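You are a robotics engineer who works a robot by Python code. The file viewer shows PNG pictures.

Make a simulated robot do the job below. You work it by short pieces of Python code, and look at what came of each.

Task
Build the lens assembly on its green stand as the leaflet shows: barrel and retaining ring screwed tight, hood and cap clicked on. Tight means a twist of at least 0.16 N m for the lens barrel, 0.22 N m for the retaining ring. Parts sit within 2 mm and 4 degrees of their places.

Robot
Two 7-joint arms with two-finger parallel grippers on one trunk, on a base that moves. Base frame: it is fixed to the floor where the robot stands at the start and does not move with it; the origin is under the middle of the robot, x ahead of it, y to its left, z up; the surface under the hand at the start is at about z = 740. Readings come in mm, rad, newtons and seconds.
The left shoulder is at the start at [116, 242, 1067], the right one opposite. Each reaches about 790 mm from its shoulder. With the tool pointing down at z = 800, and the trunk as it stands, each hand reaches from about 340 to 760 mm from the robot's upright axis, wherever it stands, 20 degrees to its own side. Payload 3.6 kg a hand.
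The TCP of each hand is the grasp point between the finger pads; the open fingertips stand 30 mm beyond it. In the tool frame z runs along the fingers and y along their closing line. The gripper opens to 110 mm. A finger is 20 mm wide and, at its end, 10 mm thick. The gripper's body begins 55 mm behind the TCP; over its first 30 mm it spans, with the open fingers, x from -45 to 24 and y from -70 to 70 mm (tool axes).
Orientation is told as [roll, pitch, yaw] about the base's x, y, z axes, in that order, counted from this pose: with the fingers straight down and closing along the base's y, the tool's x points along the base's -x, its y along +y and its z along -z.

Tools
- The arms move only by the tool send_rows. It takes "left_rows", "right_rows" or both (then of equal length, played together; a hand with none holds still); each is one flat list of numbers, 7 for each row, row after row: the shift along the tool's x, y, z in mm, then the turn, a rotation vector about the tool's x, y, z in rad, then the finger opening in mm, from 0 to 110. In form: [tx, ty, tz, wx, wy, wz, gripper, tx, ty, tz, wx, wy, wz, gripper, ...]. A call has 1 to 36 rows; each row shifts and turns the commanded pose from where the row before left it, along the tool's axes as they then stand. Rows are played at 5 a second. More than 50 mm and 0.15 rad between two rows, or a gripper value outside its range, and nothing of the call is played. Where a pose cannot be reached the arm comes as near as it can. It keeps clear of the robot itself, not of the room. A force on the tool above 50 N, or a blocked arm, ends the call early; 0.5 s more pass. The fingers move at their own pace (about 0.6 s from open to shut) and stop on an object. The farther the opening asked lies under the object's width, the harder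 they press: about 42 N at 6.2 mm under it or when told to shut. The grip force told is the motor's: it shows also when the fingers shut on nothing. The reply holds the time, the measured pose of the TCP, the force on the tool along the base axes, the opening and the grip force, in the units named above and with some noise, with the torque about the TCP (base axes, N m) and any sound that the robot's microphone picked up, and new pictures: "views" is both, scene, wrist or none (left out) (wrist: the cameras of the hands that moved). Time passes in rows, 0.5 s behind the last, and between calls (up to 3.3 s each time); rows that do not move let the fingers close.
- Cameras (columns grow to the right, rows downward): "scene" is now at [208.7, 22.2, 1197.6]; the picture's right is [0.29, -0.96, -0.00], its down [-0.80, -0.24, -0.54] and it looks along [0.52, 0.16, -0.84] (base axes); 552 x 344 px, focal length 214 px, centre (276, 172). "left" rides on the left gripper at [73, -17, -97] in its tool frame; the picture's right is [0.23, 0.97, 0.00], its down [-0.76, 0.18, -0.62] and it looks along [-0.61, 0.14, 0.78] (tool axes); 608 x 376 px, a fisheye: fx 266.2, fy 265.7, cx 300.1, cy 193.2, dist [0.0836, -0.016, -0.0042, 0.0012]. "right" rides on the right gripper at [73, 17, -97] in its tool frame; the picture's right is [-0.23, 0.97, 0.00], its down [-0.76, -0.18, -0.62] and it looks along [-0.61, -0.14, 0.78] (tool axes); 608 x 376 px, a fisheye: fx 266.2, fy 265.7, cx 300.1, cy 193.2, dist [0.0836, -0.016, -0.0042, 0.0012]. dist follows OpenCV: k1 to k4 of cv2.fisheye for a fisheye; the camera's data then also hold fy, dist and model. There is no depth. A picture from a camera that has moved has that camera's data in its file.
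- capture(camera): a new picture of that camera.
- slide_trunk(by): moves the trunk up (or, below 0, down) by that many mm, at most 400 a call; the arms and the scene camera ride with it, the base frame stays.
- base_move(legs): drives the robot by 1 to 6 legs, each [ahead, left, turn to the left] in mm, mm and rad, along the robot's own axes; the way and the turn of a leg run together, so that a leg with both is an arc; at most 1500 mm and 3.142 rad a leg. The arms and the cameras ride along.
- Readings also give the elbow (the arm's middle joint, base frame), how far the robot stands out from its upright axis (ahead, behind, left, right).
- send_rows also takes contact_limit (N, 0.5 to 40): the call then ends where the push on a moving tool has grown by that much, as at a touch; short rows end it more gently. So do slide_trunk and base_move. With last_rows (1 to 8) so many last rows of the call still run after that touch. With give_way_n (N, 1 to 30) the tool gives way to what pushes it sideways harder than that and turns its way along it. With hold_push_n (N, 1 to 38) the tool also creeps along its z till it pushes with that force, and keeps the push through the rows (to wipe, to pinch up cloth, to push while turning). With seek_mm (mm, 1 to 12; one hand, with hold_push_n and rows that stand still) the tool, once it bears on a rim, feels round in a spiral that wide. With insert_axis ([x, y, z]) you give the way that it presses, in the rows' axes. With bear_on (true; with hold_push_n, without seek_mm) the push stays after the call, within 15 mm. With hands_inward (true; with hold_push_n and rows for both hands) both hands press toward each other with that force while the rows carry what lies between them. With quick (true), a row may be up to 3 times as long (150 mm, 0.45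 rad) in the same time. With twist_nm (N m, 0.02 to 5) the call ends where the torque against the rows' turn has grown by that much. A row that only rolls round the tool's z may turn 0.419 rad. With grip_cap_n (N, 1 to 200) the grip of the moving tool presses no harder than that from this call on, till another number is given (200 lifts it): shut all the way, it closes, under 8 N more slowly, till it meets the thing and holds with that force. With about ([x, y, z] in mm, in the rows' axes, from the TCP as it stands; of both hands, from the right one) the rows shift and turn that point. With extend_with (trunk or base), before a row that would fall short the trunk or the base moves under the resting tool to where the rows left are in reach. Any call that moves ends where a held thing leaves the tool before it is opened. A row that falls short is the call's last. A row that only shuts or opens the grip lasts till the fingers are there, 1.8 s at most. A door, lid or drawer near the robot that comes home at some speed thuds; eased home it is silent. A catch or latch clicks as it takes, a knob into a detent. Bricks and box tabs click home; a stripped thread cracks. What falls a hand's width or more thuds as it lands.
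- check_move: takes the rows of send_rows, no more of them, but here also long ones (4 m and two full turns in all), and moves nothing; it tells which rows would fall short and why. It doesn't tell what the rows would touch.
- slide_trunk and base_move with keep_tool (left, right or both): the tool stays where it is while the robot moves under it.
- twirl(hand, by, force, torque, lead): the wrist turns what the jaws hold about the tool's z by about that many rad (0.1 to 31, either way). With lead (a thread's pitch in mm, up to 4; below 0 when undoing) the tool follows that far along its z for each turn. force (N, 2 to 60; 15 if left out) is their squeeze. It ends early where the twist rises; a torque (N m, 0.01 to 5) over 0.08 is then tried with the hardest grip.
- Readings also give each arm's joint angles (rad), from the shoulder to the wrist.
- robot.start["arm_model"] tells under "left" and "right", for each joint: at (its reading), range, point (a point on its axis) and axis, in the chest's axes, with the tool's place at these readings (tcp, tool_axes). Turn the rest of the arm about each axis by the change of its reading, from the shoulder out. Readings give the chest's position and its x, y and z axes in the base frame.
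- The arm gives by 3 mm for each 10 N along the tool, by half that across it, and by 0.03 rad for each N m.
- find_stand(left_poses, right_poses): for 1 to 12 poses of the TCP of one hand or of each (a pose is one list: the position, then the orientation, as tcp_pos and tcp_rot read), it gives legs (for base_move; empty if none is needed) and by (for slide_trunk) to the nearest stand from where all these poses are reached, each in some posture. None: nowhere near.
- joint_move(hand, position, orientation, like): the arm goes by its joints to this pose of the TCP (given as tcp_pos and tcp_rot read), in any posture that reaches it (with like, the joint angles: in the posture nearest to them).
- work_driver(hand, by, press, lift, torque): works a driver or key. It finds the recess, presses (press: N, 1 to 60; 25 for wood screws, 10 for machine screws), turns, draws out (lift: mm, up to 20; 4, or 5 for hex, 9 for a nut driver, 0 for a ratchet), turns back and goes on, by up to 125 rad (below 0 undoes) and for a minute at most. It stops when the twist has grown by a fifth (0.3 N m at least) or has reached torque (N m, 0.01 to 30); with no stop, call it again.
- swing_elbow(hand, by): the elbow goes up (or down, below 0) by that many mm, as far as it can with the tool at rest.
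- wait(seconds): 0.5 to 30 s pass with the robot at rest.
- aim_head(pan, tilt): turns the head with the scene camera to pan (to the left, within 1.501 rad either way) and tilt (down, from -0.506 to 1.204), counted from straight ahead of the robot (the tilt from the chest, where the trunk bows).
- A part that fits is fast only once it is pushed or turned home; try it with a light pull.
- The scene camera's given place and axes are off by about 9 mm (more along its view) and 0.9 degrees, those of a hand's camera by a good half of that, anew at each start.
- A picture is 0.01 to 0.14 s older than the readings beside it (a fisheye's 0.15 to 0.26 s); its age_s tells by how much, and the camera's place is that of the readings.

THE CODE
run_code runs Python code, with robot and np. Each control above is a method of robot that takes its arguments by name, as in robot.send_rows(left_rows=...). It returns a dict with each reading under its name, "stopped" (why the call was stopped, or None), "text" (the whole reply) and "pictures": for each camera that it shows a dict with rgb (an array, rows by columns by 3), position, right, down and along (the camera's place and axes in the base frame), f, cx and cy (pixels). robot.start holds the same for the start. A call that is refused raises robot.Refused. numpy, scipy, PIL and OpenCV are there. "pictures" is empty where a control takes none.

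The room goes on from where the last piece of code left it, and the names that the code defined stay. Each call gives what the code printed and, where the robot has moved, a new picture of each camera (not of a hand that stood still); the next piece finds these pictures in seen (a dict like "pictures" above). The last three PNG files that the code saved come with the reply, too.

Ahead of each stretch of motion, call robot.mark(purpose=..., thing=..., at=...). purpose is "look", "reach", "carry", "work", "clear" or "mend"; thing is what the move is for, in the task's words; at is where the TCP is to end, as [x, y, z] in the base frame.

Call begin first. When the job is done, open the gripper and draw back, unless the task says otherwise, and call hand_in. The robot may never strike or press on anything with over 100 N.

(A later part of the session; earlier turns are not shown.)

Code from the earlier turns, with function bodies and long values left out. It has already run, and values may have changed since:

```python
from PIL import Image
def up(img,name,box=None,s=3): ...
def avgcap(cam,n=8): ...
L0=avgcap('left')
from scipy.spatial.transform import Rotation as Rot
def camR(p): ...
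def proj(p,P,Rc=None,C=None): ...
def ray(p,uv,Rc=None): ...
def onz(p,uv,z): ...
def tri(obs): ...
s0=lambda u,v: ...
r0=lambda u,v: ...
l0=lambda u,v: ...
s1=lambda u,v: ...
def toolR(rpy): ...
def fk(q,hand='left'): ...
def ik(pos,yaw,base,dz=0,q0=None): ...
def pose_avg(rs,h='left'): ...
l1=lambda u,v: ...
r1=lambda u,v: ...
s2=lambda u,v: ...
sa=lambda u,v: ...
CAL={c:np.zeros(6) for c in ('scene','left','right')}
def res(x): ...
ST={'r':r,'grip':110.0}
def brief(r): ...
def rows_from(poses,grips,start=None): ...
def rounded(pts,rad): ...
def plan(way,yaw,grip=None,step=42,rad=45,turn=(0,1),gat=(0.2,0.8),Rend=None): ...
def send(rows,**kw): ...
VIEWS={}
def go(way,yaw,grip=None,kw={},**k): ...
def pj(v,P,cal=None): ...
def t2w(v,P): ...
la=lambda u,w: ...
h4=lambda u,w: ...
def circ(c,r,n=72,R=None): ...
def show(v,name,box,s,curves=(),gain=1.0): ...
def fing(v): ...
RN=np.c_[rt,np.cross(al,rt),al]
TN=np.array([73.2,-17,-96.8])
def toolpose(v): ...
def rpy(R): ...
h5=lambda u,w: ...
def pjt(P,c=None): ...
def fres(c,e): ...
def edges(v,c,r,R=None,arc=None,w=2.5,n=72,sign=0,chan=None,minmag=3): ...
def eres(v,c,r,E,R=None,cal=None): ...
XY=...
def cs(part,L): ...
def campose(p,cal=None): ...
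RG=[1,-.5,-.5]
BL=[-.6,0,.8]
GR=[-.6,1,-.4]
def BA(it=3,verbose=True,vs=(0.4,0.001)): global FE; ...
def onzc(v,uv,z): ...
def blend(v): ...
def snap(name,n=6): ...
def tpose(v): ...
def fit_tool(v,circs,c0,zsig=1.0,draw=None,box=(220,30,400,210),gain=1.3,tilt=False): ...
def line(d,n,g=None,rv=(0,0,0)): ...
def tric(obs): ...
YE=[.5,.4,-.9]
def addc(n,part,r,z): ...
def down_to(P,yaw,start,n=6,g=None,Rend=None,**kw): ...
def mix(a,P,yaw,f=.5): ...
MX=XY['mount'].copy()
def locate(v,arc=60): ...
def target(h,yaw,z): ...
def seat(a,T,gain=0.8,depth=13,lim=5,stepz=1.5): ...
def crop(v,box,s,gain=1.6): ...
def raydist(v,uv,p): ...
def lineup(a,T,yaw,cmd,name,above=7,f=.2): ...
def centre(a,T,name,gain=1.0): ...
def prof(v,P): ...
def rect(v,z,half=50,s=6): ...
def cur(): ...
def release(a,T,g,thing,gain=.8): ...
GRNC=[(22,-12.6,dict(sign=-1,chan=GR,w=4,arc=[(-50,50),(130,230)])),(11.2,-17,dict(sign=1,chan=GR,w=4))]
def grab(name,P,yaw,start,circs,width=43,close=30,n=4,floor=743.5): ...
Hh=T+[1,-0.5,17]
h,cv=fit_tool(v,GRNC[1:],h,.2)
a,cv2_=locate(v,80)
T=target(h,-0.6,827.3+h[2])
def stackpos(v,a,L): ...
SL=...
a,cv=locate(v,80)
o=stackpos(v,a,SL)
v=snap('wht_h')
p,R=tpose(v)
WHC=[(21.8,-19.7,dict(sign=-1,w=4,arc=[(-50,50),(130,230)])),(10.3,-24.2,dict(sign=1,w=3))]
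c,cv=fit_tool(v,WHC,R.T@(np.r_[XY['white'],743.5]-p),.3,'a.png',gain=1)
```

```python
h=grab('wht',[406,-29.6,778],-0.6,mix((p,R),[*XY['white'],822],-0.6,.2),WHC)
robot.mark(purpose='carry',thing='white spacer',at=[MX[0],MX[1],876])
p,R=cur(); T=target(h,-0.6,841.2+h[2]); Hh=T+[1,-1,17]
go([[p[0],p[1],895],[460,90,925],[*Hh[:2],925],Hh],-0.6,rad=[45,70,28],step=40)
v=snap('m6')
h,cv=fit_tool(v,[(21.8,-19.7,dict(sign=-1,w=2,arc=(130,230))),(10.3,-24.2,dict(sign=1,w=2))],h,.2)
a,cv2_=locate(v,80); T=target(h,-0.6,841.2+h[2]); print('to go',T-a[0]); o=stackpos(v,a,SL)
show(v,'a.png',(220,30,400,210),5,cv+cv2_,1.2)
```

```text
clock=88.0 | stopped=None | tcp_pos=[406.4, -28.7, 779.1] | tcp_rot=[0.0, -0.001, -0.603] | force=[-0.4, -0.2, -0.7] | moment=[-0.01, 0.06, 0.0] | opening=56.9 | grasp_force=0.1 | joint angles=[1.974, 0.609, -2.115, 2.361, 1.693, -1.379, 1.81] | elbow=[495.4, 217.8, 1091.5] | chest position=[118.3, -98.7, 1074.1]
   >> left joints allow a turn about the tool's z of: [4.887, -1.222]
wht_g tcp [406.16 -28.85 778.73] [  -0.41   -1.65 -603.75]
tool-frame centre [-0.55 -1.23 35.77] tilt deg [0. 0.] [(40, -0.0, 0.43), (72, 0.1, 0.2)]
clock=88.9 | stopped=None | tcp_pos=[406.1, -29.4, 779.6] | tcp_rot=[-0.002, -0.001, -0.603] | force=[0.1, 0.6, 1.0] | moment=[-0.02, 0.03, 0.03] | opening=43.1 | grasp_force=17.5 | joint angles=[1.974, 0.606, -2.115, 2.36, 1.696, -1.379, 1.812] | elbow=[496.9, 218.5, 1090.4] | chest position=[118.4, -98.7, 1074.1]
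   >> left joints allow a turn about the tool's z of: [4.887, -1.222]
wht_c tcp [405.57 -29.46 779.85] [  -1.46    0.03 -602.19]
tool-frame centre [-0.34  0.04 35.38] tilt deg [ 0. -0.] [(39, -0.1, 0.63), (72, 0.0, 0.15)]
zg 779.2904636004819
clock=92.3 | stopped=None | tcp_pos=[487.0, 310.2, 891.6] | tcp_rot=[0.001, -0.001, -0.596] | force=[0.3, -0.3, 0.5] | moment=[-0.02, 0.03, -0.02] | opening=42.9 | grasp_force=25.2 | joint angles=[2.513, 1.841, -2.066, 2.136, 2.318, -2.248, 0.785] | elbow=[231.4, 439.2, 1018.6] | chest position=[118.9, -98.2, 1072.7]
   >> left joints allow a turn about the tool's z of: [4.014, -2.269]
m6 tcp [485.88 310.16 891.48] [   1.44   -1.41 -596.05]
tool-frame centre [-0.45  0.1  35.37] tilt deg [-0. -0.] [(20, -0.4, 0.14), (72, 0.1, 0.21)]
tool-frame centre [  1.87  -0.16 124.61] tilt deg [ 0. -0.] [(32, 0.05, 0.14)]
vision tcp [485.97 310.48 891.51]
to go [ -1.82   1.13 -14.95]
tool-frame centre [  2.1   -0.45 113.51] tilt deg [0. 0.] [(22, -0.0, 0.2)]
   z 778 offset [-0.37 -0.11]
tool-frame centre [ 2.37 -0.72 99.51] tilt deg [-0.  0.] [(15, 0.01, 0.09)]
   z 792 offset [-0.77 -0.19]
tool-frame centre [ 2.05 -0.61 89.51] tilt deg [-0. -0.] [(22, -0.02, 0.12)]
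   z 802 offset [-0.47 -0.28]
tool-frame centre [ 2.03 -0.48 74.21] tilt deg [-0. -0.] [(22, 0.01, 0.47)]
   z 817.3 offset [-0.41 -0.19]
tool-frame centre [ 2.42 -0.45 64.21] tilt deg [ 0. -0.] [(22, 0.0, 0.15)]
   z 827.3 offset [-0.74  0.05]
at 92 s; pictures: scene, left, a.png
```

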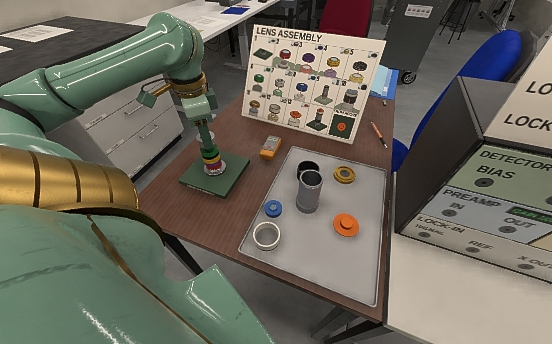

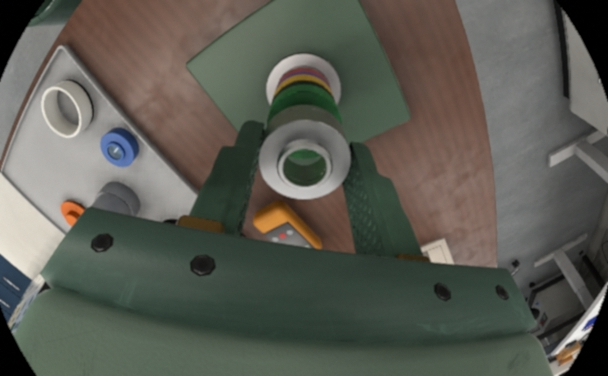

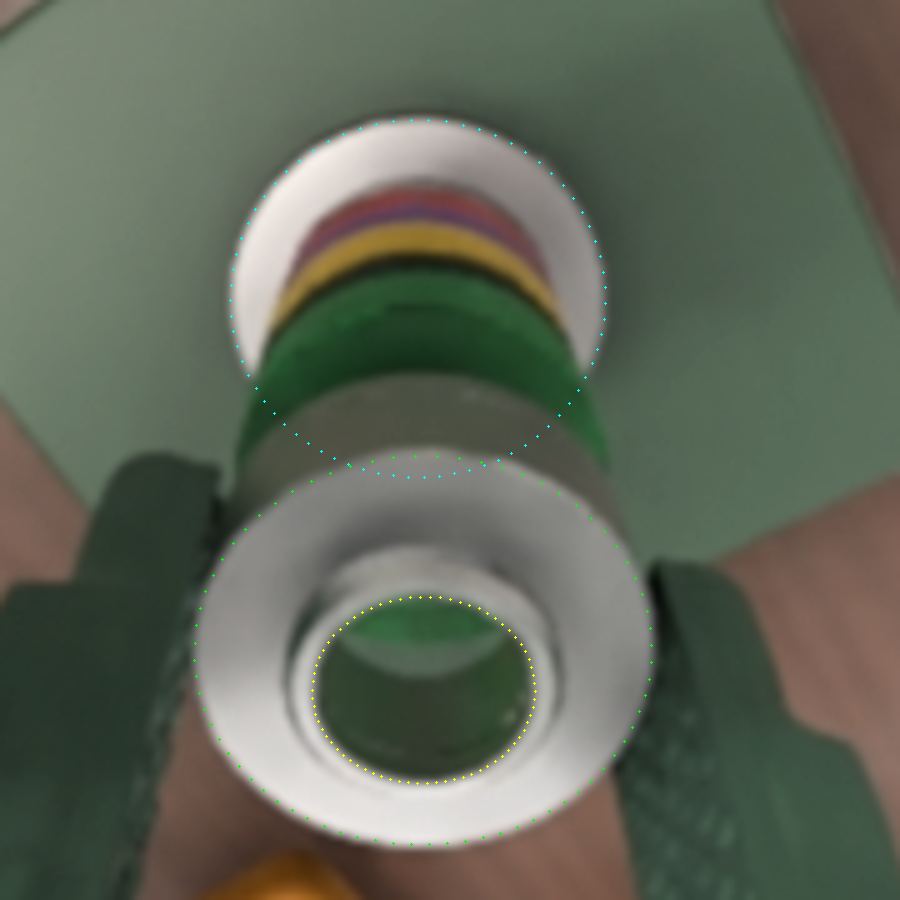

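```python
hb,_=fit_tool(v,[(22,0,dict(sign=1,chan=GR,arc=(-55,55)))],h,.01)
h[:2]=(h[:2]+hb[:2])/2; T=target(h,-0.6,841.2+h[2]); T[:2]+=o[-1]*.4
a=lineup(a,T,-0.6,Hh,'m6b',f=.2)
seat(a,T,gain=.6,depth=12)
v=snap('m6c'); a,cv=locate(v,80); print('off',T-a[0])
SL.append((841.2,dict(sign=1,chan=GR))); o=stackpos(v,a,SL)
show(v,'a.png',(235,50,375,205),7,[],1.5)
```

```text
tool-frame centre [ 0.06 -0.07 35.37] tilt deg [-0. -0.] [(22, 0.1, 0.34)]
clock=93.2 | stopped=None | tcp_pos=[483.7, 311.6, 883.6] | tcp_rot=[-0.001, 0.0, -0.595] | force=[0.8, -0.4, -0.7] | moment=[0.0, -0.02, -0.05] | opening=42.9 | grasp_force=24.8 | joint angles=[2.51, 1.857, -2.082, 2.14, 2.288, -2.227, 0.764] | elbow=[226.2, 440.1, 1017.3] | chest position=[119.0, -98.3, 1072.7]
   >> left joints allow a turn about the tool's z of: [4.014, -2.269]
m6b tcp [484.13 311.62 884.27] [  -1.06   -1.07 -595.05]
tool-frame centre [ -1.89   0.33 117.39] tilt deg [-0. -0.] [(24, 0.09, 0.22)]
vision tcp [482.8  312.41 884.29]
left to go [ 1.32 -0.85 -7.72]
clock=95.6 | stopped=stopped in row 9 (left hand): the force on the tool changed by as much as was asked; the commanded pose now lies on the row's line, as far along as the tool got | tcp_pos=[484.0, 312.6, 874.4] | tcp_rot=[-0.001, -0.002, -0.595] | force=[0.6, -0.3, 1.1] | moment=[-0.12, -0.03, -0.01] | opening=42.9 | grasp_force=24.4 | joint angles=[2.461, 1.859, -2.073, 2.14, 2.232, -2.159, 0.717] | elbow=[224.9, 438.6, 1021.7] | chest position=[118.7, -98.5, 1073.1]
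   >> left joints allow a turn about the tool's z of: [4.014, -2.269]
   >> stopped in row 9 (left hand): the force on the tool changed by as much as was asked; the commanded pose now lies on the row's line, as far along as the tool got
m6c tcp [483.28 312.46 874.76] [  -0.83   -1.91 -594.9 ]
tool-frame centre [ -2.15  -0.04 107.89] tilt deg [ 0. -0.] [(32, 0.0, 0.17)]
vision tcp [482.7  312.88 874.79]
off [ 1.42 -1.32  1.78]
tool-frame centre [-1.76 -0.18 96.79] tilt deg [0. 0.] [(22, -0.01, 0.21)]
   z 778 offset [-0.41  0.13]
tool-frame centre [-1.28 -0.34 82.79] tilt deg [ 0. -0.] [(18, 0.02, 0.08)]
   z 792 offset [-0.92  0.29]
tool-frame centre [-1.42 -0.34 72.79] tilt deg [-0. -0.] [(22, 0.0, 0.1)]
   z 802 offset [-0.81  0.23]
tool-frame centre [-0.9  -0.35 57.49] tilt deg [-0. -0.] [(22, -0.05, 0.38)]
   z 817.3 offset [-1.27  0.54]
tool-frame centre [ 0.02 -0.3  47.49] tilt deg [ 0. -0.] [(22, 0.0, 0.14)]
   z 827.3 offset [-2.01  1.11]
tool-frame centre [-2.3  -0.11 33.59] tilt deg [0. 0.] []
   z 841.2 offset [0. 0.]
at 96 s; pictures: scene, left, a.png
```

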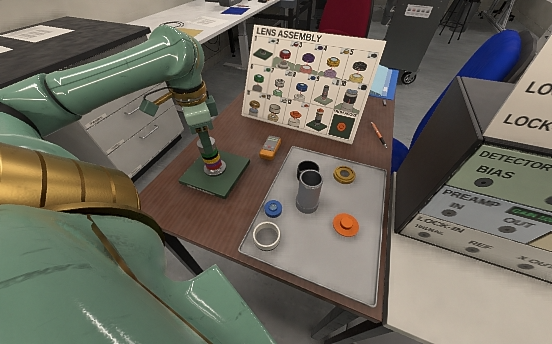

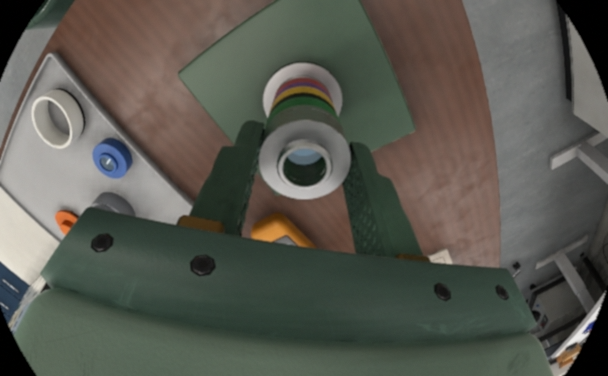

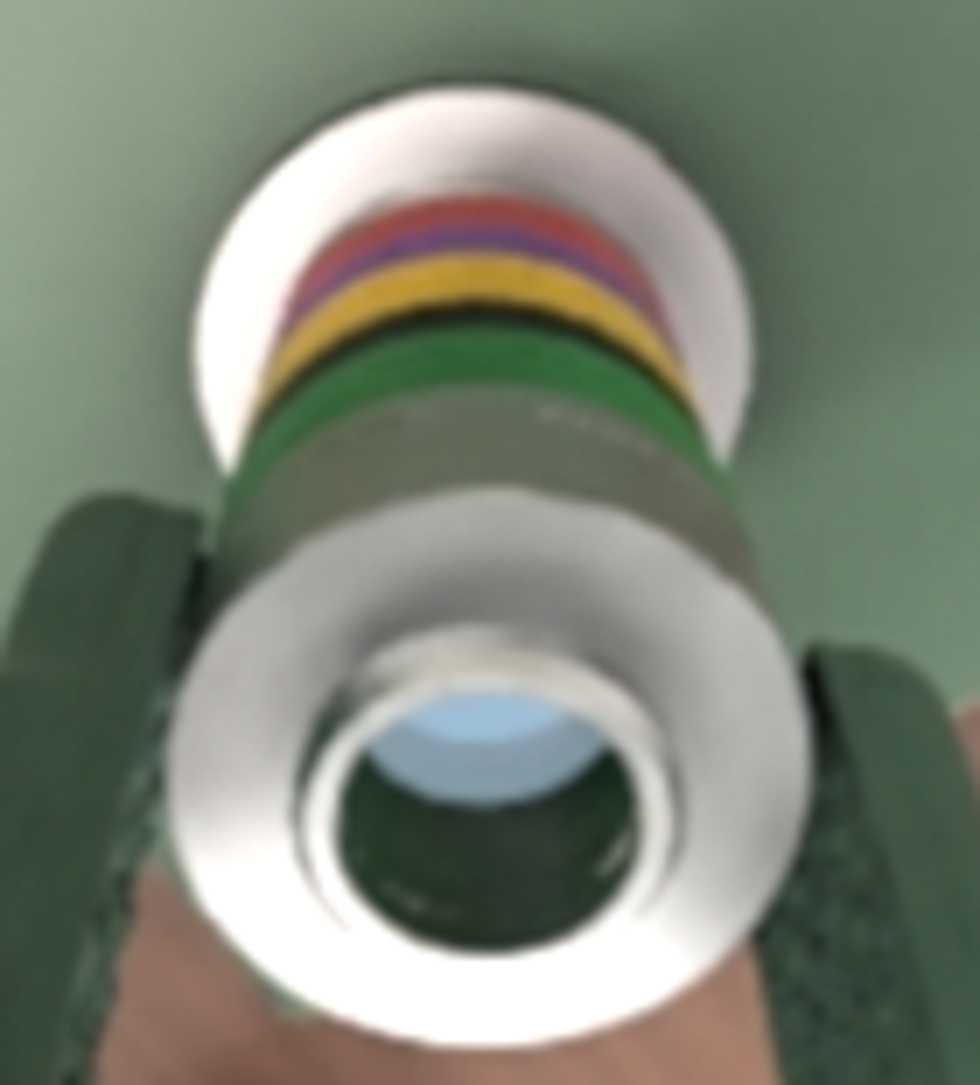

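```python
T=target(h,-0.6,875)
send([-1.3,0,-0.2,0,0,0,30,-1.2,0,0,0,0,0,30])
v=snap('m6d'); a,cv=locate(v,80); print('off',T-a[0])
SL[-1]=(840.3,dict(sign=1,chan=GR,w=3.5)); o=stackpos(v,a,SL)
show(v,'a.png',(235,50,375,205),6,[],1.5)
```

```text
clock=96.4 | stopped=None | tcp_pos=[485.2, 311.2, 875.6] | tcp_rot=[-0.001, 0.0, -0.595] | force=[-0.3, 0.1, 0.0] | moment=[-0.02, -0.02, 0.01] | opening=42.9 | grasp_force=24.7 | joint angles=[2.457, 1.848, -2.075, 2.138, 2.232, -2.154, 0.723] | elbow=[228.4, 437.7, 1021.5] | chest position=[118.8, -98.2, 1073.1]
   >> left joints allow a turn about the tool's z of: [3.84, -2.269]
m6d tcp [484.42 311.24 875.27] [  -0.28   -0.28 -594.76]
tool-frame centre [ -0.87   0.37 108.41] tilt deg [ 0. -0.] [(32, -0.0, 0.18)]
vision tcp [483.65 311.67 875.31]
off [ 0.76 -0.13 -0.31]
tool-frame centre [-0.48  0.33 97.31] tilt deg [0. 0.] [(22, 0.0, 0.23)]
   z 778 offset [-0.34  0.19]
tool-frame centre [-0.07  0.05 83.31] tilt deg [-0. -0.] [(18, 0.01, 0.08)]
   z 792 offset [-0.84  0.19]
tool-frame centre [-0.26  0.09 73.31] tilt deg [-0. -0.] [(22, -0.02, 0.12)]
   z 802 offset [-0.67  0.12]
tool-frame centre [ 0.2   0.04 58.01] tilt deg [-0. -0.] [(22, -0.0, 0.34)]
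   z 817.3 offset [-1.07  0.34]
tool-frame centre [ 0.88 -0.11 48.01] tilt deg [0. 0.] [(22, 0.0, 0.17)]
   z 827.3 offset [-1.72  0.6 ]
tool-frame centre [ 0.15 -0.05 35.01] tilt deg [-0. -0.] [(22, 0.09, 0.35)]
   z 840.3 offset [-1.08  0.25]
at 96 s; pictures: scene, a.png
```

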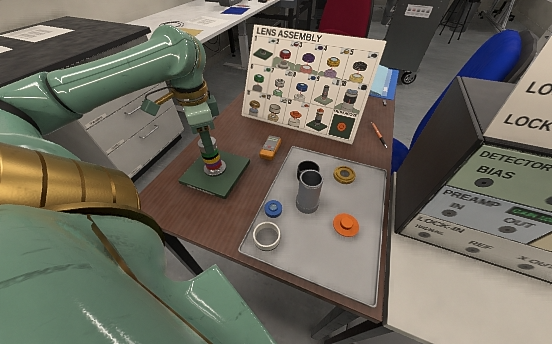

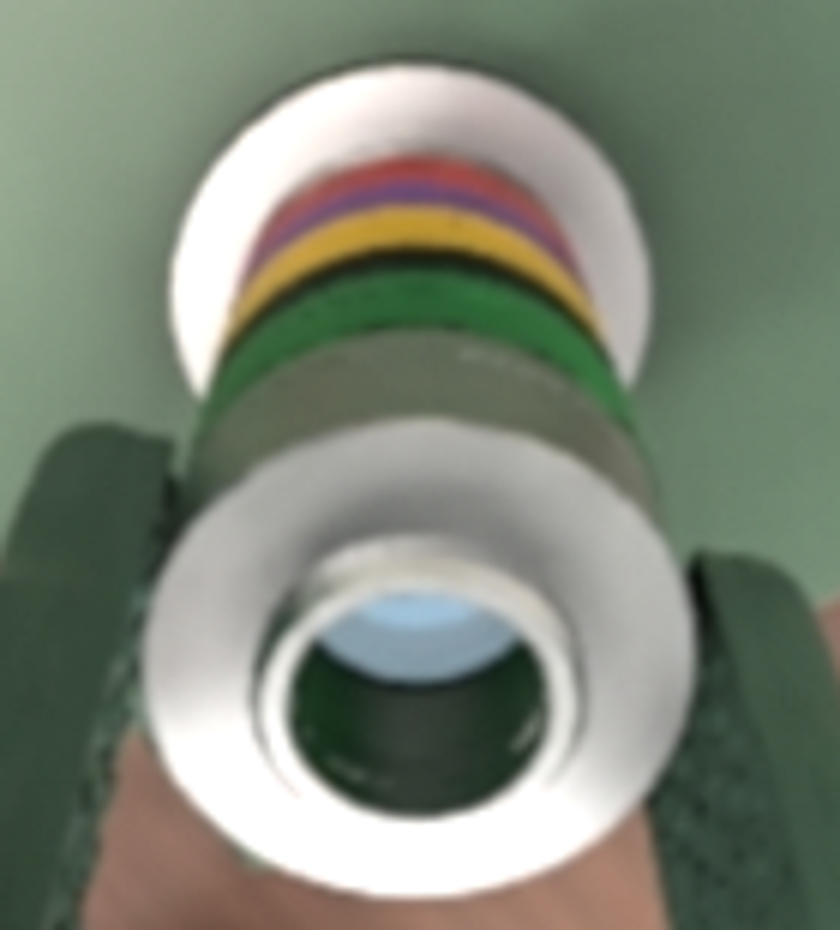

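```python
send([-0.9,0.2,0.1,0,0,0,30,-0.8,0.1,0,0,0,0,30])
v=snap('m6e'); a,cv=locate(v,80); print('off',T-a[0]); o=stackpos(v,a,SL)
B=np.r_[XY['blue'],0]
Image.fromarray(np.hstack([rect(VIEWS[k],750,90,4) for k in ('wht_h','m6e')])).save('a.png')
```

```text
clock=97.0 | stopped=None | tcp_pos=[485.2, 309.4, 874.7] | tcp_rot=[0.0, 0.002, -0.599] | force=[-1.8, 0.0, 1.6] | moment=[0.02, 0.08, -0.02] | opening=42.9 | grasp_force=24.9 | joint angles=[2.457, 1.84, -2.08, 2.136, 2.229, -2.145, 0.721] | elbow=[231.5, 440.1, 1021.0] | chest position=[118.5, -98.2, 1073.2]
   >> left joints allow a turn about the tool's z of: [3.84, -2.269]
m6e tcp [485.63 309.86 875.13] [   0.37    1.32 -598.61]
tool-frame centre [  1.13   0.64 108.26] tilt deg [-0. -0.] [(32, 0.0, 0.13)]
vision tcp [485.25 310.16 875.16]
off [-0.84  1.38 -0.16]
tool-frame centre [ 1.55  0.51 97.16] tilt deg [0. 0.] [(22, -0.0, 0.22)]
   z 778 offset [-0.4   0.11]
tool-frame centre [ 1.67  0.17 83.16] tilt deg [0. 0.] [(20, 0.0, 0.11)]
   z 792 offset [-0.69 -0.11]
tool-frame centre [ 1.18  0.13 73.16] tilt deg [-0. -0.] [(22, 0.01, 0.12)]
   z 802 offset [-0.29 -0.43]
tool-frame centre [ 1.06  0.2  57.86] tilt deg [-0. -0.] [(22, 0.01, 0.34)]
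   z 817.3 offset [-0.14 -0.46]
tool-frame centre [ 1.03 -0.05 47.86] tilt deg [-0. -0.] [(22, -0.01, 0.13)]
   z 827.3 offset [-0.25 -0.69]
tool-frame centre [ 0.21 -0.09 34.86] tilt deg [ 0. -0.] [(21, -0.0, 0.33)]
   z 840.3 offset [ 0.42 -1.21]
at 97 s; pictures: scene, a.png
```

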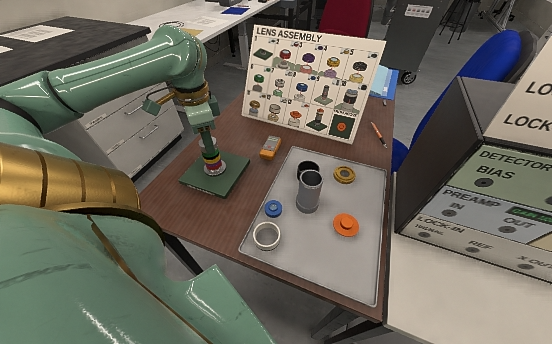

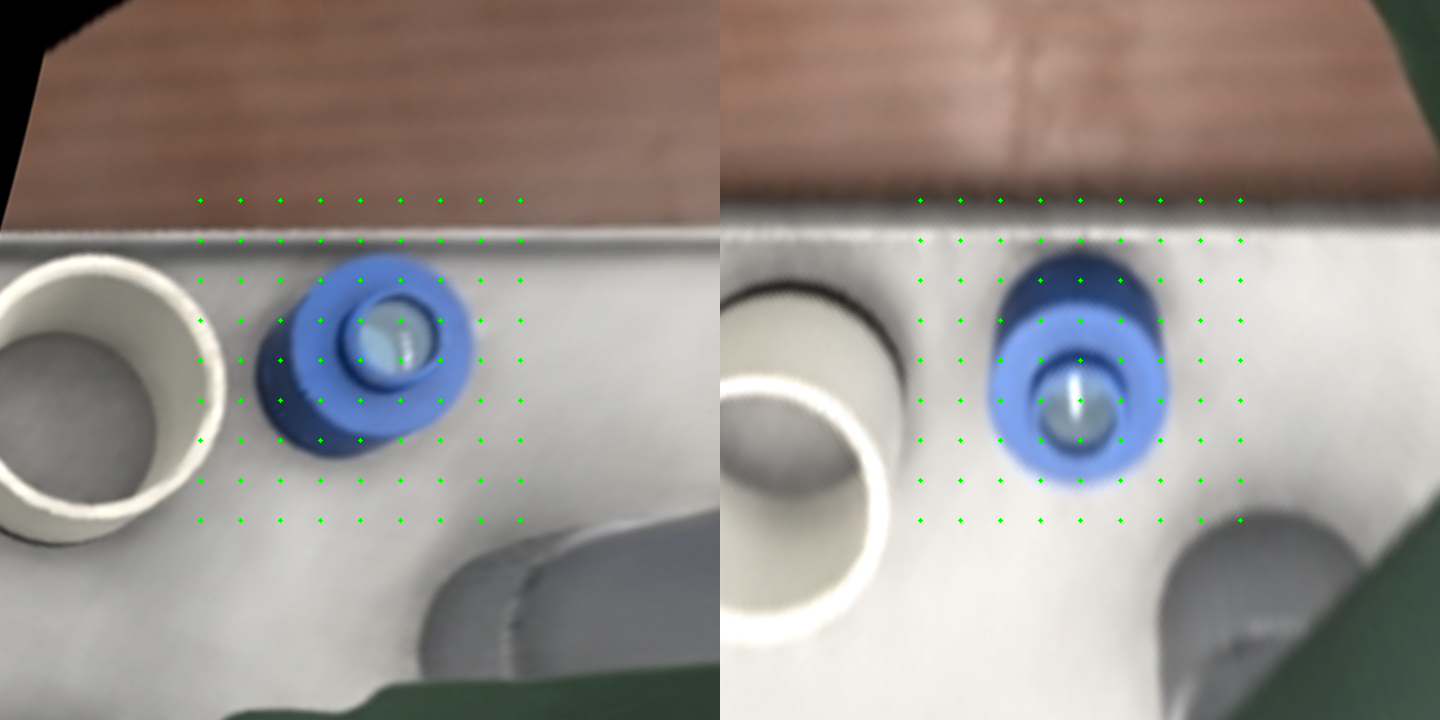

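```python
Rc=RN@Rot.from_rotvec(CAL['left'][3:]).as_matrix(); Cc=TN+RN@CAL['left'][:3]
for u,w in [(452,120),(360,102),(325,125),(265,250),(250,258),(182,258),(100,400),(0,540)]:
    d=ray(L0,(170+u/6-.5,100+w/6-.5),Rc)[0]; X=Cc+d*(9.6-Cc[0])/d[0]; print((u,w),'beyond half opening',round(-X[1]-30.8,1),'above tip',round(30-X[2],1))
```

```text
(452, 120) beyond half opening 1.2 above tip 0.4
(360, 102) beyond half opening 9.0 above tip 0.0
(325, 125) beyond half opening 10.6 above tip 5.5
(265, 250) beyond half opening 9.6 above tip 26.6
(250, 258) beyond half opening 10.3 above tip 28.0
(182, 258) beyond half opening 14.6 above tip 29.6
(100, 400) beyond half opening 14.1 above tip 47.0
(0, 540) beyond half opening 14.9 above tip 60.5
at 97 s; pictures: none, as the robot has not moved
```

```python
release(a,T,54,'white spacer',gain=.7)
robot.mark(purpose='reach',thing='blue lens',at=[*XY['blue'],778])
p,R=cur(); Hh=np.r_[XY['blue']+[-1,2],822]
go([[p[0],p[1],922],[*Hh[:2],912],Hh],-0.97,rad=[20,50],turn=(0.12,0.75),step=38)
v=snap('blu_h')
p,R=tpose(v); BLC=[(21.8,-13.3,dict(sign=-1,chan=BL,w=4)),(22,0,dict(sign=1,w=2.5,arc=(-50,50)))]
c,cv=fit_tool(v,BLC,R.T@(np.r_[XY['blue'],743.5]-p),.3,'a.png',gain=1.2); print(p+R@c)
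```

```text
clock=97.9 | stopped=None | tcp_pos=[487.3, 310.0, 874.3] | tcp_rot=[-0.001, 0.002, -0.599] | force=[0.1, -1.0, 0.0] | moment=[0.01, 0.01, 0.02] | opening=53.9 | grasp_force=0.1 | joint angles=[2.456, 1.84, -2.079, 2.133, 2.231, -2.145, 0.719] | elbow=[231.5, 440.1, 1021.0] | chest position=[118.8, -98.3, 1073.1]
   >> left joints allow a turn about the tool's z of: [3.84, -2.269]
clock=100.5 | stopped=None | tcp_pos=[461.0, 103.4, 820.9] | tcp_rot=[0.001, -0.001, -0.971] | force=[-0.4, -0.5, 0.4] | moment=[0.04, -0.03, 0.0] | opening=53.9 | grasp_force=0.1 | joint angles=[2.072, 1.215, -2.065, 2.398, 1.883, -1.58, 0.925] | elbow=[390.8, 373.7, 1086.9] | chest position=[118.0, -97.5, 1073.2]
   >> left joints allow a turn about the tool's z of: [3.84, -2.094]
blu_h tcp [461.   103.52 820.82] [   1.35   -0.64 -970.09]
tool-frame centre [-3.03 -0.52 77.31] tilt deg [-0. -0.] [(72, -0.0, 0.24), (18, 0.1, 0.16)]
[462.39 100.75 743.52]
at 100 s; pictures: scene, left, a.png
```

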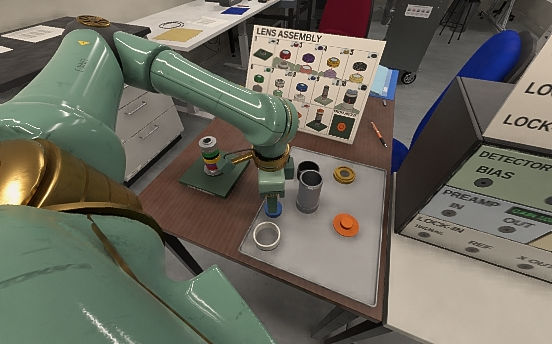

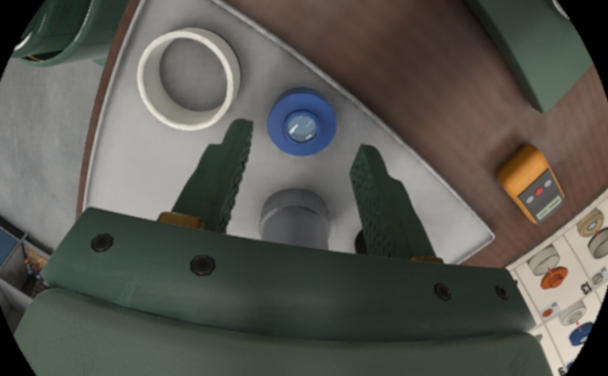

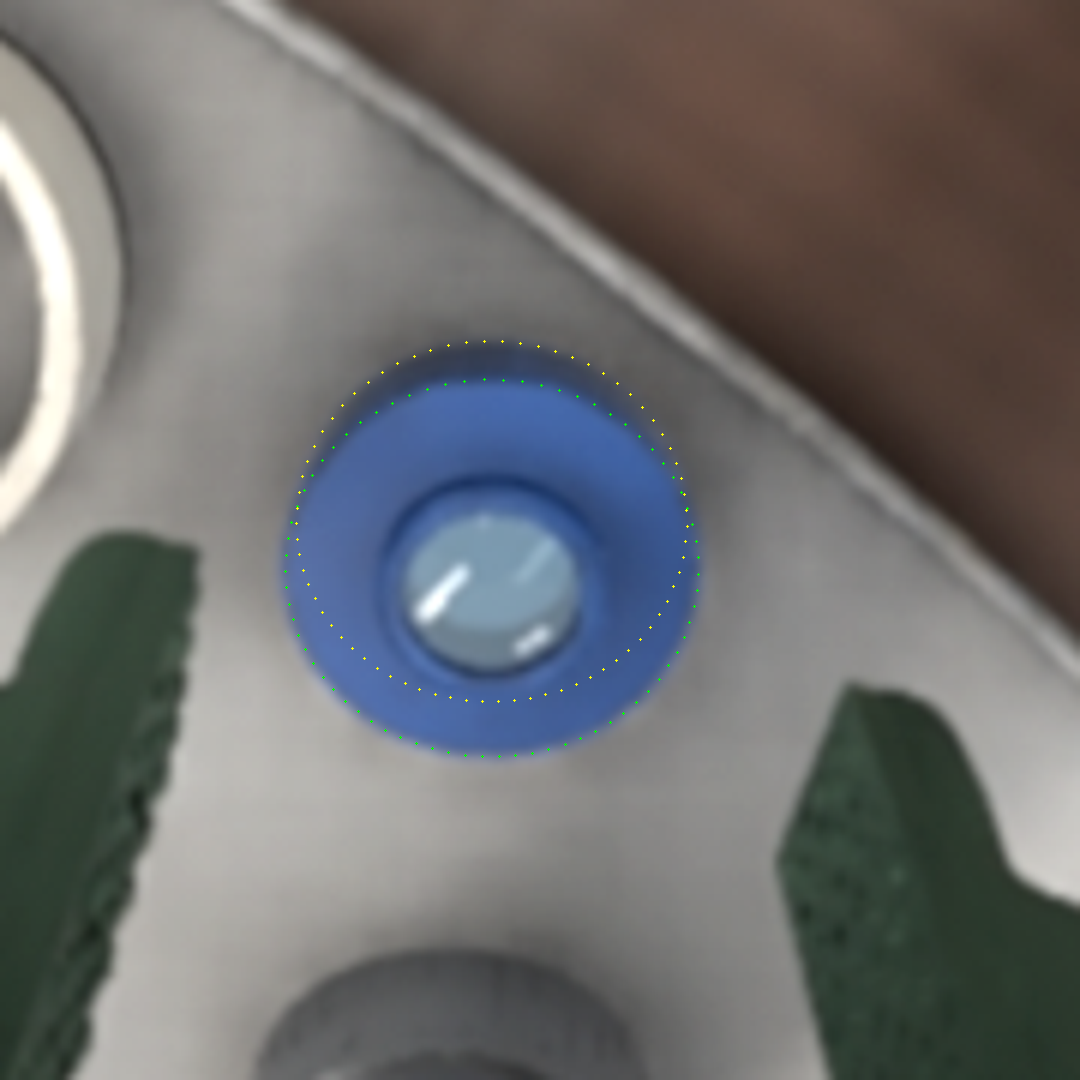

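```python
BLC=[(21.8,-13.3,dict(sign=-1,chan=BL,w=4,arc=[(-55,55),(125,235)])),(22,0,dict(sign=1,w=2.5,arc=(-50,50)))]
h=grab('blu',[462.2,100.9,777.5],-0.97,mix((p,R),Hh,-0.97,.2),BLC,n=5)
robot.mark(purpose='carry',thing='blue lens',at=[MX[0],MX[1],893])
p,R=cur(); T=target(h,-0.6,859.5+h[2]); Hh=T+[0,0,17]
go([[p[0]-1,p[1]+3,880],[475,220,942],[*Hh[:2],942],Hh],-0.6,rad=[55,50,28],turn=(0.25,0.85),step=40)
v=snap('m7')
h,cv=fit_tool(v,BLC[:1],h,.2)
a,cv2_=locate(v,80); T=target(h,-0.6,859.5+h[2]); print('to go',T-a[0]); o=stackpos(v,a,SL)
show(v,'a.png',(220,30,400,210),5,cv+cv2_,1.2)
```

```text
clock=101.8 | stopped=None | tcp_pos=[462.1, 100.0, 778.6] | tcp_rot=[0.001, -0.001, -0.971] | force=[0.1, 0.0, 0.2] | moment=[0.0, -0.03, -0.01] | opening=53.9 | grasp_force=0.1 | joint angles=[1.937, 1.169, -2.087, 2.347, 1.716, -1.477, 0.916] | elbow=[402.5, 361.8, 1067.3] | chest position=[118.0, -97.4, 1073.1]
   >> left joints allow a turn about the tool's z of: [3.84, -2.094]
blu_g tcp [462.69  99.64 778.93] [   1.13   -0.82 -971.18]
tool-frame centre [ 0.55  0.08 34.91] tilt deg [ 0. -0.] [(44, -0.2, 0.41), (16, 0.1, 0.18)]
clock=102.5 | stopped=None | tcp_pos=[462.4, 99.5, 779.0] | tcp_rot=[0.001, 0.001, -0.971] | force=[0.1, -0.3, 1.0] | moment=[0.0, -0.03, -0.01] | opening=42.8 | grasp_force=23.0 | joint angles=[1.939, 1.168, -2.086, 2.346, 1.719, -1.478, 0.916] | elbow=[406.0, 365.0, 1069.2] | chest position=[117.9, -97.5, 1073.2]
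   >> left_mean force: [-0.06, 0.18, 0.26]
   >> right_mean force: [-0.03, 0.14, 0.01]
   >> left joints allow a turn about the tool's z of: [3.84, -2.094]
blu_c tcp [462.99  99.17 779.29] [   0.79    0.74 -970.97]
tool-frame centre [ 0.78  0.07 34.62] tilt deg [ 0. -0.] [(44, -0.2, 0.34), (16, 0.2, 0.18)]
zg 779.110820192355
clock=105.2 | stopped=None | tcp_pos=[485.2, 314.8, 909.8] | tcp_rot=[-0.001, 0.001, -0.605] | force=[-0.3, -0.2, 0.0] | moment=[0.03, 0.0, -0.02] | opening=42.4 | grasp_force=24.6 | joint angles=[2.513, 1.834, -2.009, 2.126, 2.409, -2.332, 0.827] | elbow=[232.3, 439.3, 1026.4] | chest position=[118.0, -97.4, 1073.1]
   >> left joints allow a turn about the tool's z of: [4.014, -2.269]
m7 tcp [484.97 314.42 910.76] [  -0.77   -0.45 -604.06]
tool-frame centre [ 0.79  0.09 34.6 ] tilt deg [ 0. -0.] [(34, -0.05, 0.59)]
tool-frame centre [ -2.14  -1.85 143.86] tilt deg [0. 0.] [(32, 0.0, 0.08)]
vision tcp [483.88 314.31 910.76]
to go [  1.31  -3.39 -16.66]
tool-frame centre [ -1.9   -2.09 132.76] tilt deg [0. 0.] [(22, 0.04, 0.19)]
   z 778 offset [-0.34 -0.05]
tool-frame centre [ -2.06  -2.34 118.76] tilt deg [0. 0.] [(18, 0.0, 0.07)]
   z 792 offset [-0.34 -0.33]
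tool-frame centre [ -2.79  -2.48 108.76] tilt deg [ 0. -0.] [(22, -0.0, 0.13)]
   z 802 offset [ 0.18 -0.85]
tool-frame centre [-3.03 -2.45 93.46] tilt deg [-0. -0.] [(22, -0.0, 0.41)]
   z 817.3 offset [ 0.4  -0.95]
tool-frame centre [-2.89 -2.48 83.46] tilt deg [0. 0.] [(22, 0.01, 0.14)]
   z 827.3 offset [ 0.26 -0.89]
tool-frame centre [-3.85 -2.25 70.46] tilt deg [ 0. -0.] [(22, 0.04, 0.27)]
   z 840.3 offset [ 1.18 -1.23]
at 105 s; pictures: scene, left, a.png
```

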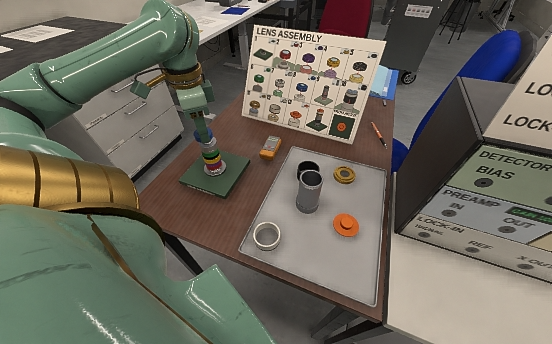

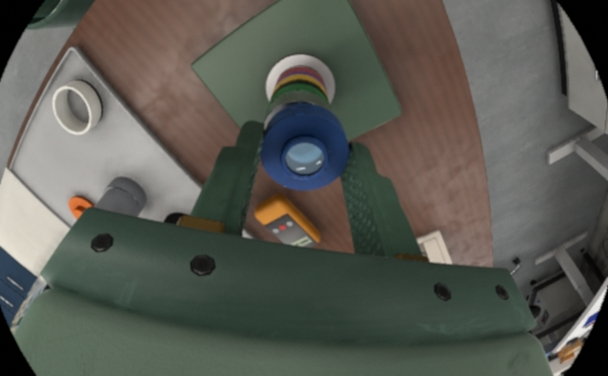

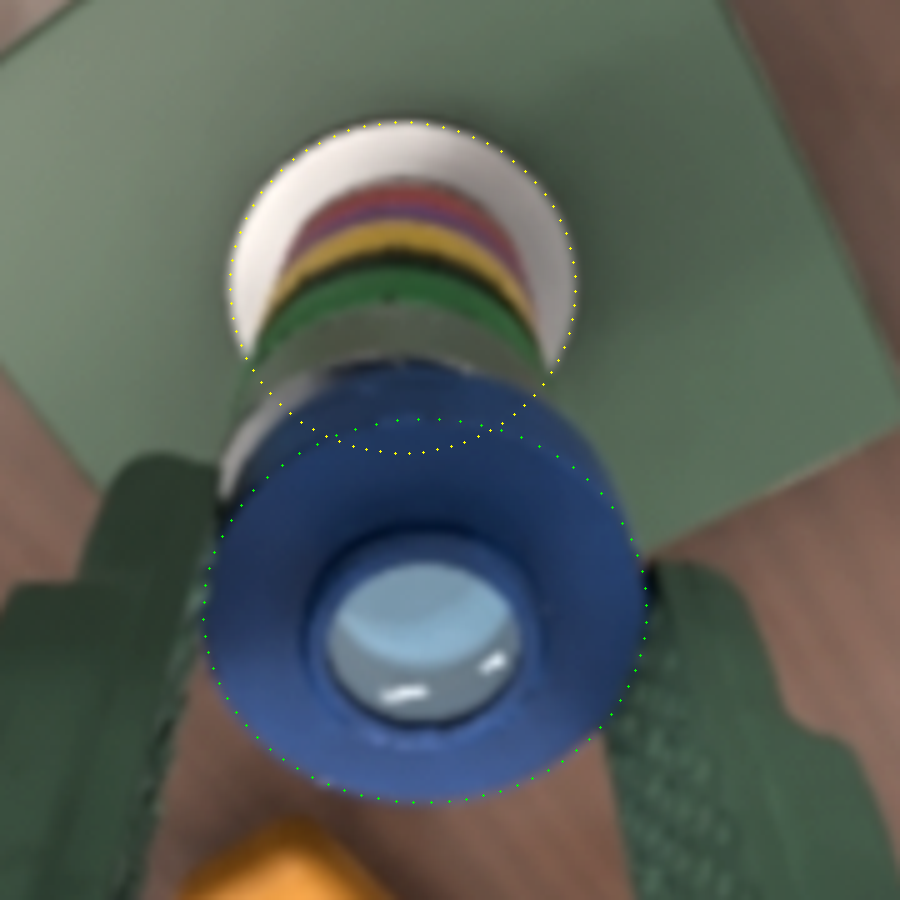

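```python
T0=T.copy(); T[:2]+=o[-1]*.35
a=lineup(a,T,-0.6,Hh,'m7b',f=.25)
seat(a,T,gain=.7,depth=12)
v=snap('m7c'); a,cv=locate(v,80); print('off',T0-a[0])
SL.append((859.5,dict(sign=-1,chan=BL,w=3.5))); o=stackpos(v,a,SL)
show(v,'a.png',(235,50,375,205),7,[],1.5)
```

```text
clock=106.1 | stopped=None | tcp_pos=[486.2, 309.8, 899.8] | tcp_rot=[-0.001, 0.002, -0.596] | force=[-0.2, -0.3, 1.2] | moment=[0.0, 0.01, 0.01] | opening=42.3 | grasp_force=25.1 | joint angles=[2.513, 1.831, -2.049, 2.129, 2.351, -2.274, 0.806] | elbow=[235.6, 442.0, 1020.8] | chest position=[118.1, -97.3, 1073.1]
   >> left joints allow a turn about the tool's z of: [4.014, -2.269]
m7b tcp [485.43 309.47 899.71] [  -0.68    0.86 -595.3 ]
tool-frame centre [  0.98  -0.31 132.82] tilt deg [-0. -0.] [(24, 0.0, 0.15)]
vision tcp [485.72 311.16 899.72]
left to go [-0.11 -0.66 -5.62]
clock=107.8 | stopped=stopped in row 6 (left hand): the force on the tool changed by as much as was asked; the commanded pose now lies on the row's line, as far along as the tool got | tcp_pos=[486.9, 309.1, 896.0] | tcp_rot=[0.002, 0.0, -0.595] | force=[0.7, 0.5, 2.5] | moment=[0.02, -0.01, -0.01] | opening=42.3 | grasp_force=24.9 | joint angles=[2.51, 1.831, -2.061, 2.131, 2.327, -2.25, 0.792] | elbow=[235.6, 442.0, 1020.8] | chest position=[117.8, -97.4, 1073.1]
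   >> left joints allow a turn about the tool's z of: [4.014, -2.269]
   >> stopped in row 6 (left hand): the force on the tool changed by as much as was asked; the commanded pose now lies on the row's line, as far along as the tool got
m7c tcp [487.3  308.96 895.9 ] [   1.67   -0.5  -594.92]
tool-frame centre [  2.33   0.03 129.01] tilt deg [-0. -0.] [(32, 0.0, 0.11)]
vision tcp [486.32 309.97 895.91]
off [-1.13  0.96 -1.81]
tool-frame centre [  2.57  -0.13 117.91] tilt deg [0. 0.] [(22, -0.0, 0.23)]
   z 778 offset [-0.3  -0.02]
tool-frame centre [  2.43  -0.33 103.91] tilt deg [0. 0.] [(16, 0.01, 0.09)]
   z 792 offset [-0.32 -0.27]
tool-frame centre [ 1.78 -0.29 93.91] tilt deg [-0. -0.] [(22, 0.01, 0.13)]
   z 802 offset [ 0.22 -0.62]
tool-frame centre [ 1.56 -0.34 78.61] tilt deg [-0. -0.] [(22, 0.06, 0.45)]
   z 817.3 offset [ 0.36 -0.8 ]
tool-frame centre [ 1.61 -0.54 68.61] tilt deg [0. 0.] [(22, 0.0, 0.16)]
   z 827.3 offset [ 0.2  -0.95]
tool-frame centre [ 0.85 -0.24 55.61] tilt deg [-0. -0.] [(22, 0.02, 0.34)]
   z 840.3 offset [ 0.98 -1.14]
tool-frame centre [ 0.29  0.13 36.41] tilt deg [0. 0.] [(22, -0.1, 0.45)]
   z 859.5 offset [ 1.62 -1.17]
at 108 s; pictures: scene, left, a.png
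```

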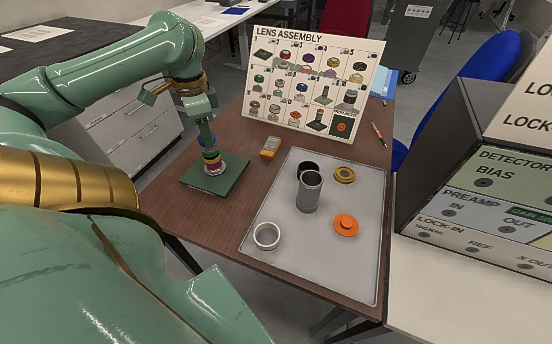

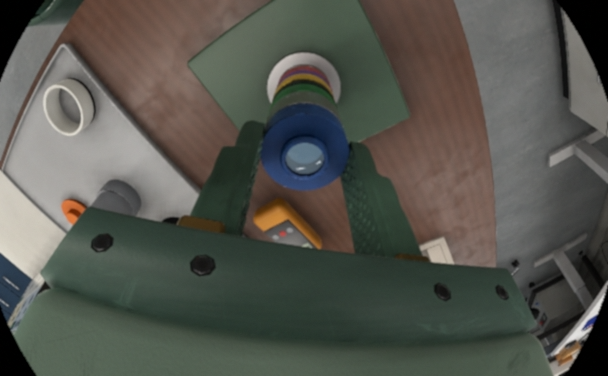

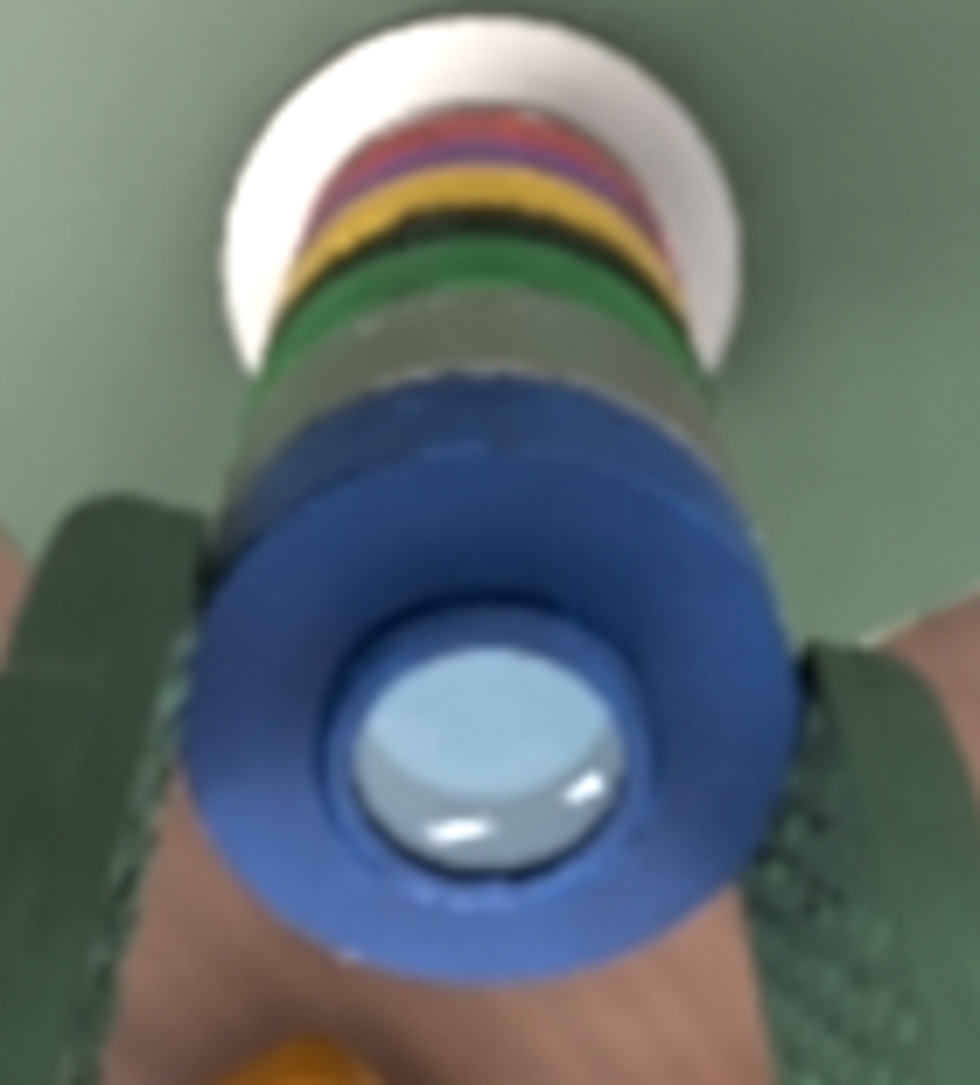

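```python
send([1.1,0.1,0,0,0,0,30,1.1,0.1,0,0,0,0,30])
v=snap('m7d'); a,cv=locate(v,80); print('off',T0-a[0]); o=stackpos(v,a,SL)
show(v,'a.png',(235,50,375,205),6,[],1.5)
vv=VIEWS['grn_h']; show(vv,'b.png',(350,0,608,200),5,cs('barrel',[(28.6,743.5),(21.9,847.2),(25.5,847.2)])+cs('sleeve',[(29.5,780),(26.5,780),(29.5,743.5)]),1.5)
show(VIEWS['red_g2'],'c.png',(440,160,608,376),5,[],1.6)
```

```text
clock=108.6 | stopped=None | tcp_pos=[484.7, 309.7, 894.8] | tcp_rot=[0.002, 0.001, -0.595] | force=[1.8, 0.5, 0.5] | moment=[-0.02, -0.06, -0.03] | opening=42.3 | grasp_force=24.1 | joint angles=[2.505, 1.841, -2.051, 2.14, 2.332, -2.258, 0.796] | elbow=[231.2, 436.2, 1022.3] | chest position=[118.2, -97.4, 1073.1]
   >> left joints allow a turn about the tool's z of: [4.014, -2.269]
m7d tcp [484.42 309.84 895.18] [   1.18   -0.5  -594.95]
tool-frame centre [  0.57   1.31 128.32] tilt deg [-0. -0.] [(32, 0.09, 0.17)]
vision tcp [484.19 309.95 895.21]
off [ 1.    0.97 -1.11]
tool-frame centre [  0.85   0.98 117.22] tilt deg [0. 0.] [(22, -0.0, 0.17)]
   z 778 offset [-0.42 -0.12]
tool-frame centre [  0.76   0.78 103.22] tilt deg [0. 0.] [(18, -0.0, 0.07)]
   z 792 offset [-0.48 -0.34]
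tool-frame centre [ 0.14  0.78 93.22] tilt deg [ 0. -0.] [(22, -0.04, 0.17)]
   z 802 offset [ 0.03 -0.71]
tool-frame centre [-0.17  0.77 77.92] tilt deg [-0. -0.] [(22, -0.01, 0.35)]
   z 817.3 offset [ 0.26 -0.9 ]
tool-frame centre [ 0.36  0.34 67.92] tilt deg [0. 0.] [(22, -0.0, 0.16)]
   z 827.3 offset [-0.42 -0.96]
tool-frame centre [ 0.43  0.13 54.92] tilt deg [-0. -0.] [(21, 0.01, 0.43)]
   z 840.3 offset [-0.62 -1.1 ]
tool-frame centre [ 0.45  0.05 35.72] tilt deg [-0. -0.] [(22, -0.0, 0.2)]
   z 859.5 offset [-0.7  -1.18]
at 109 s; pictures: scene, a.png, b.png, c.png
```

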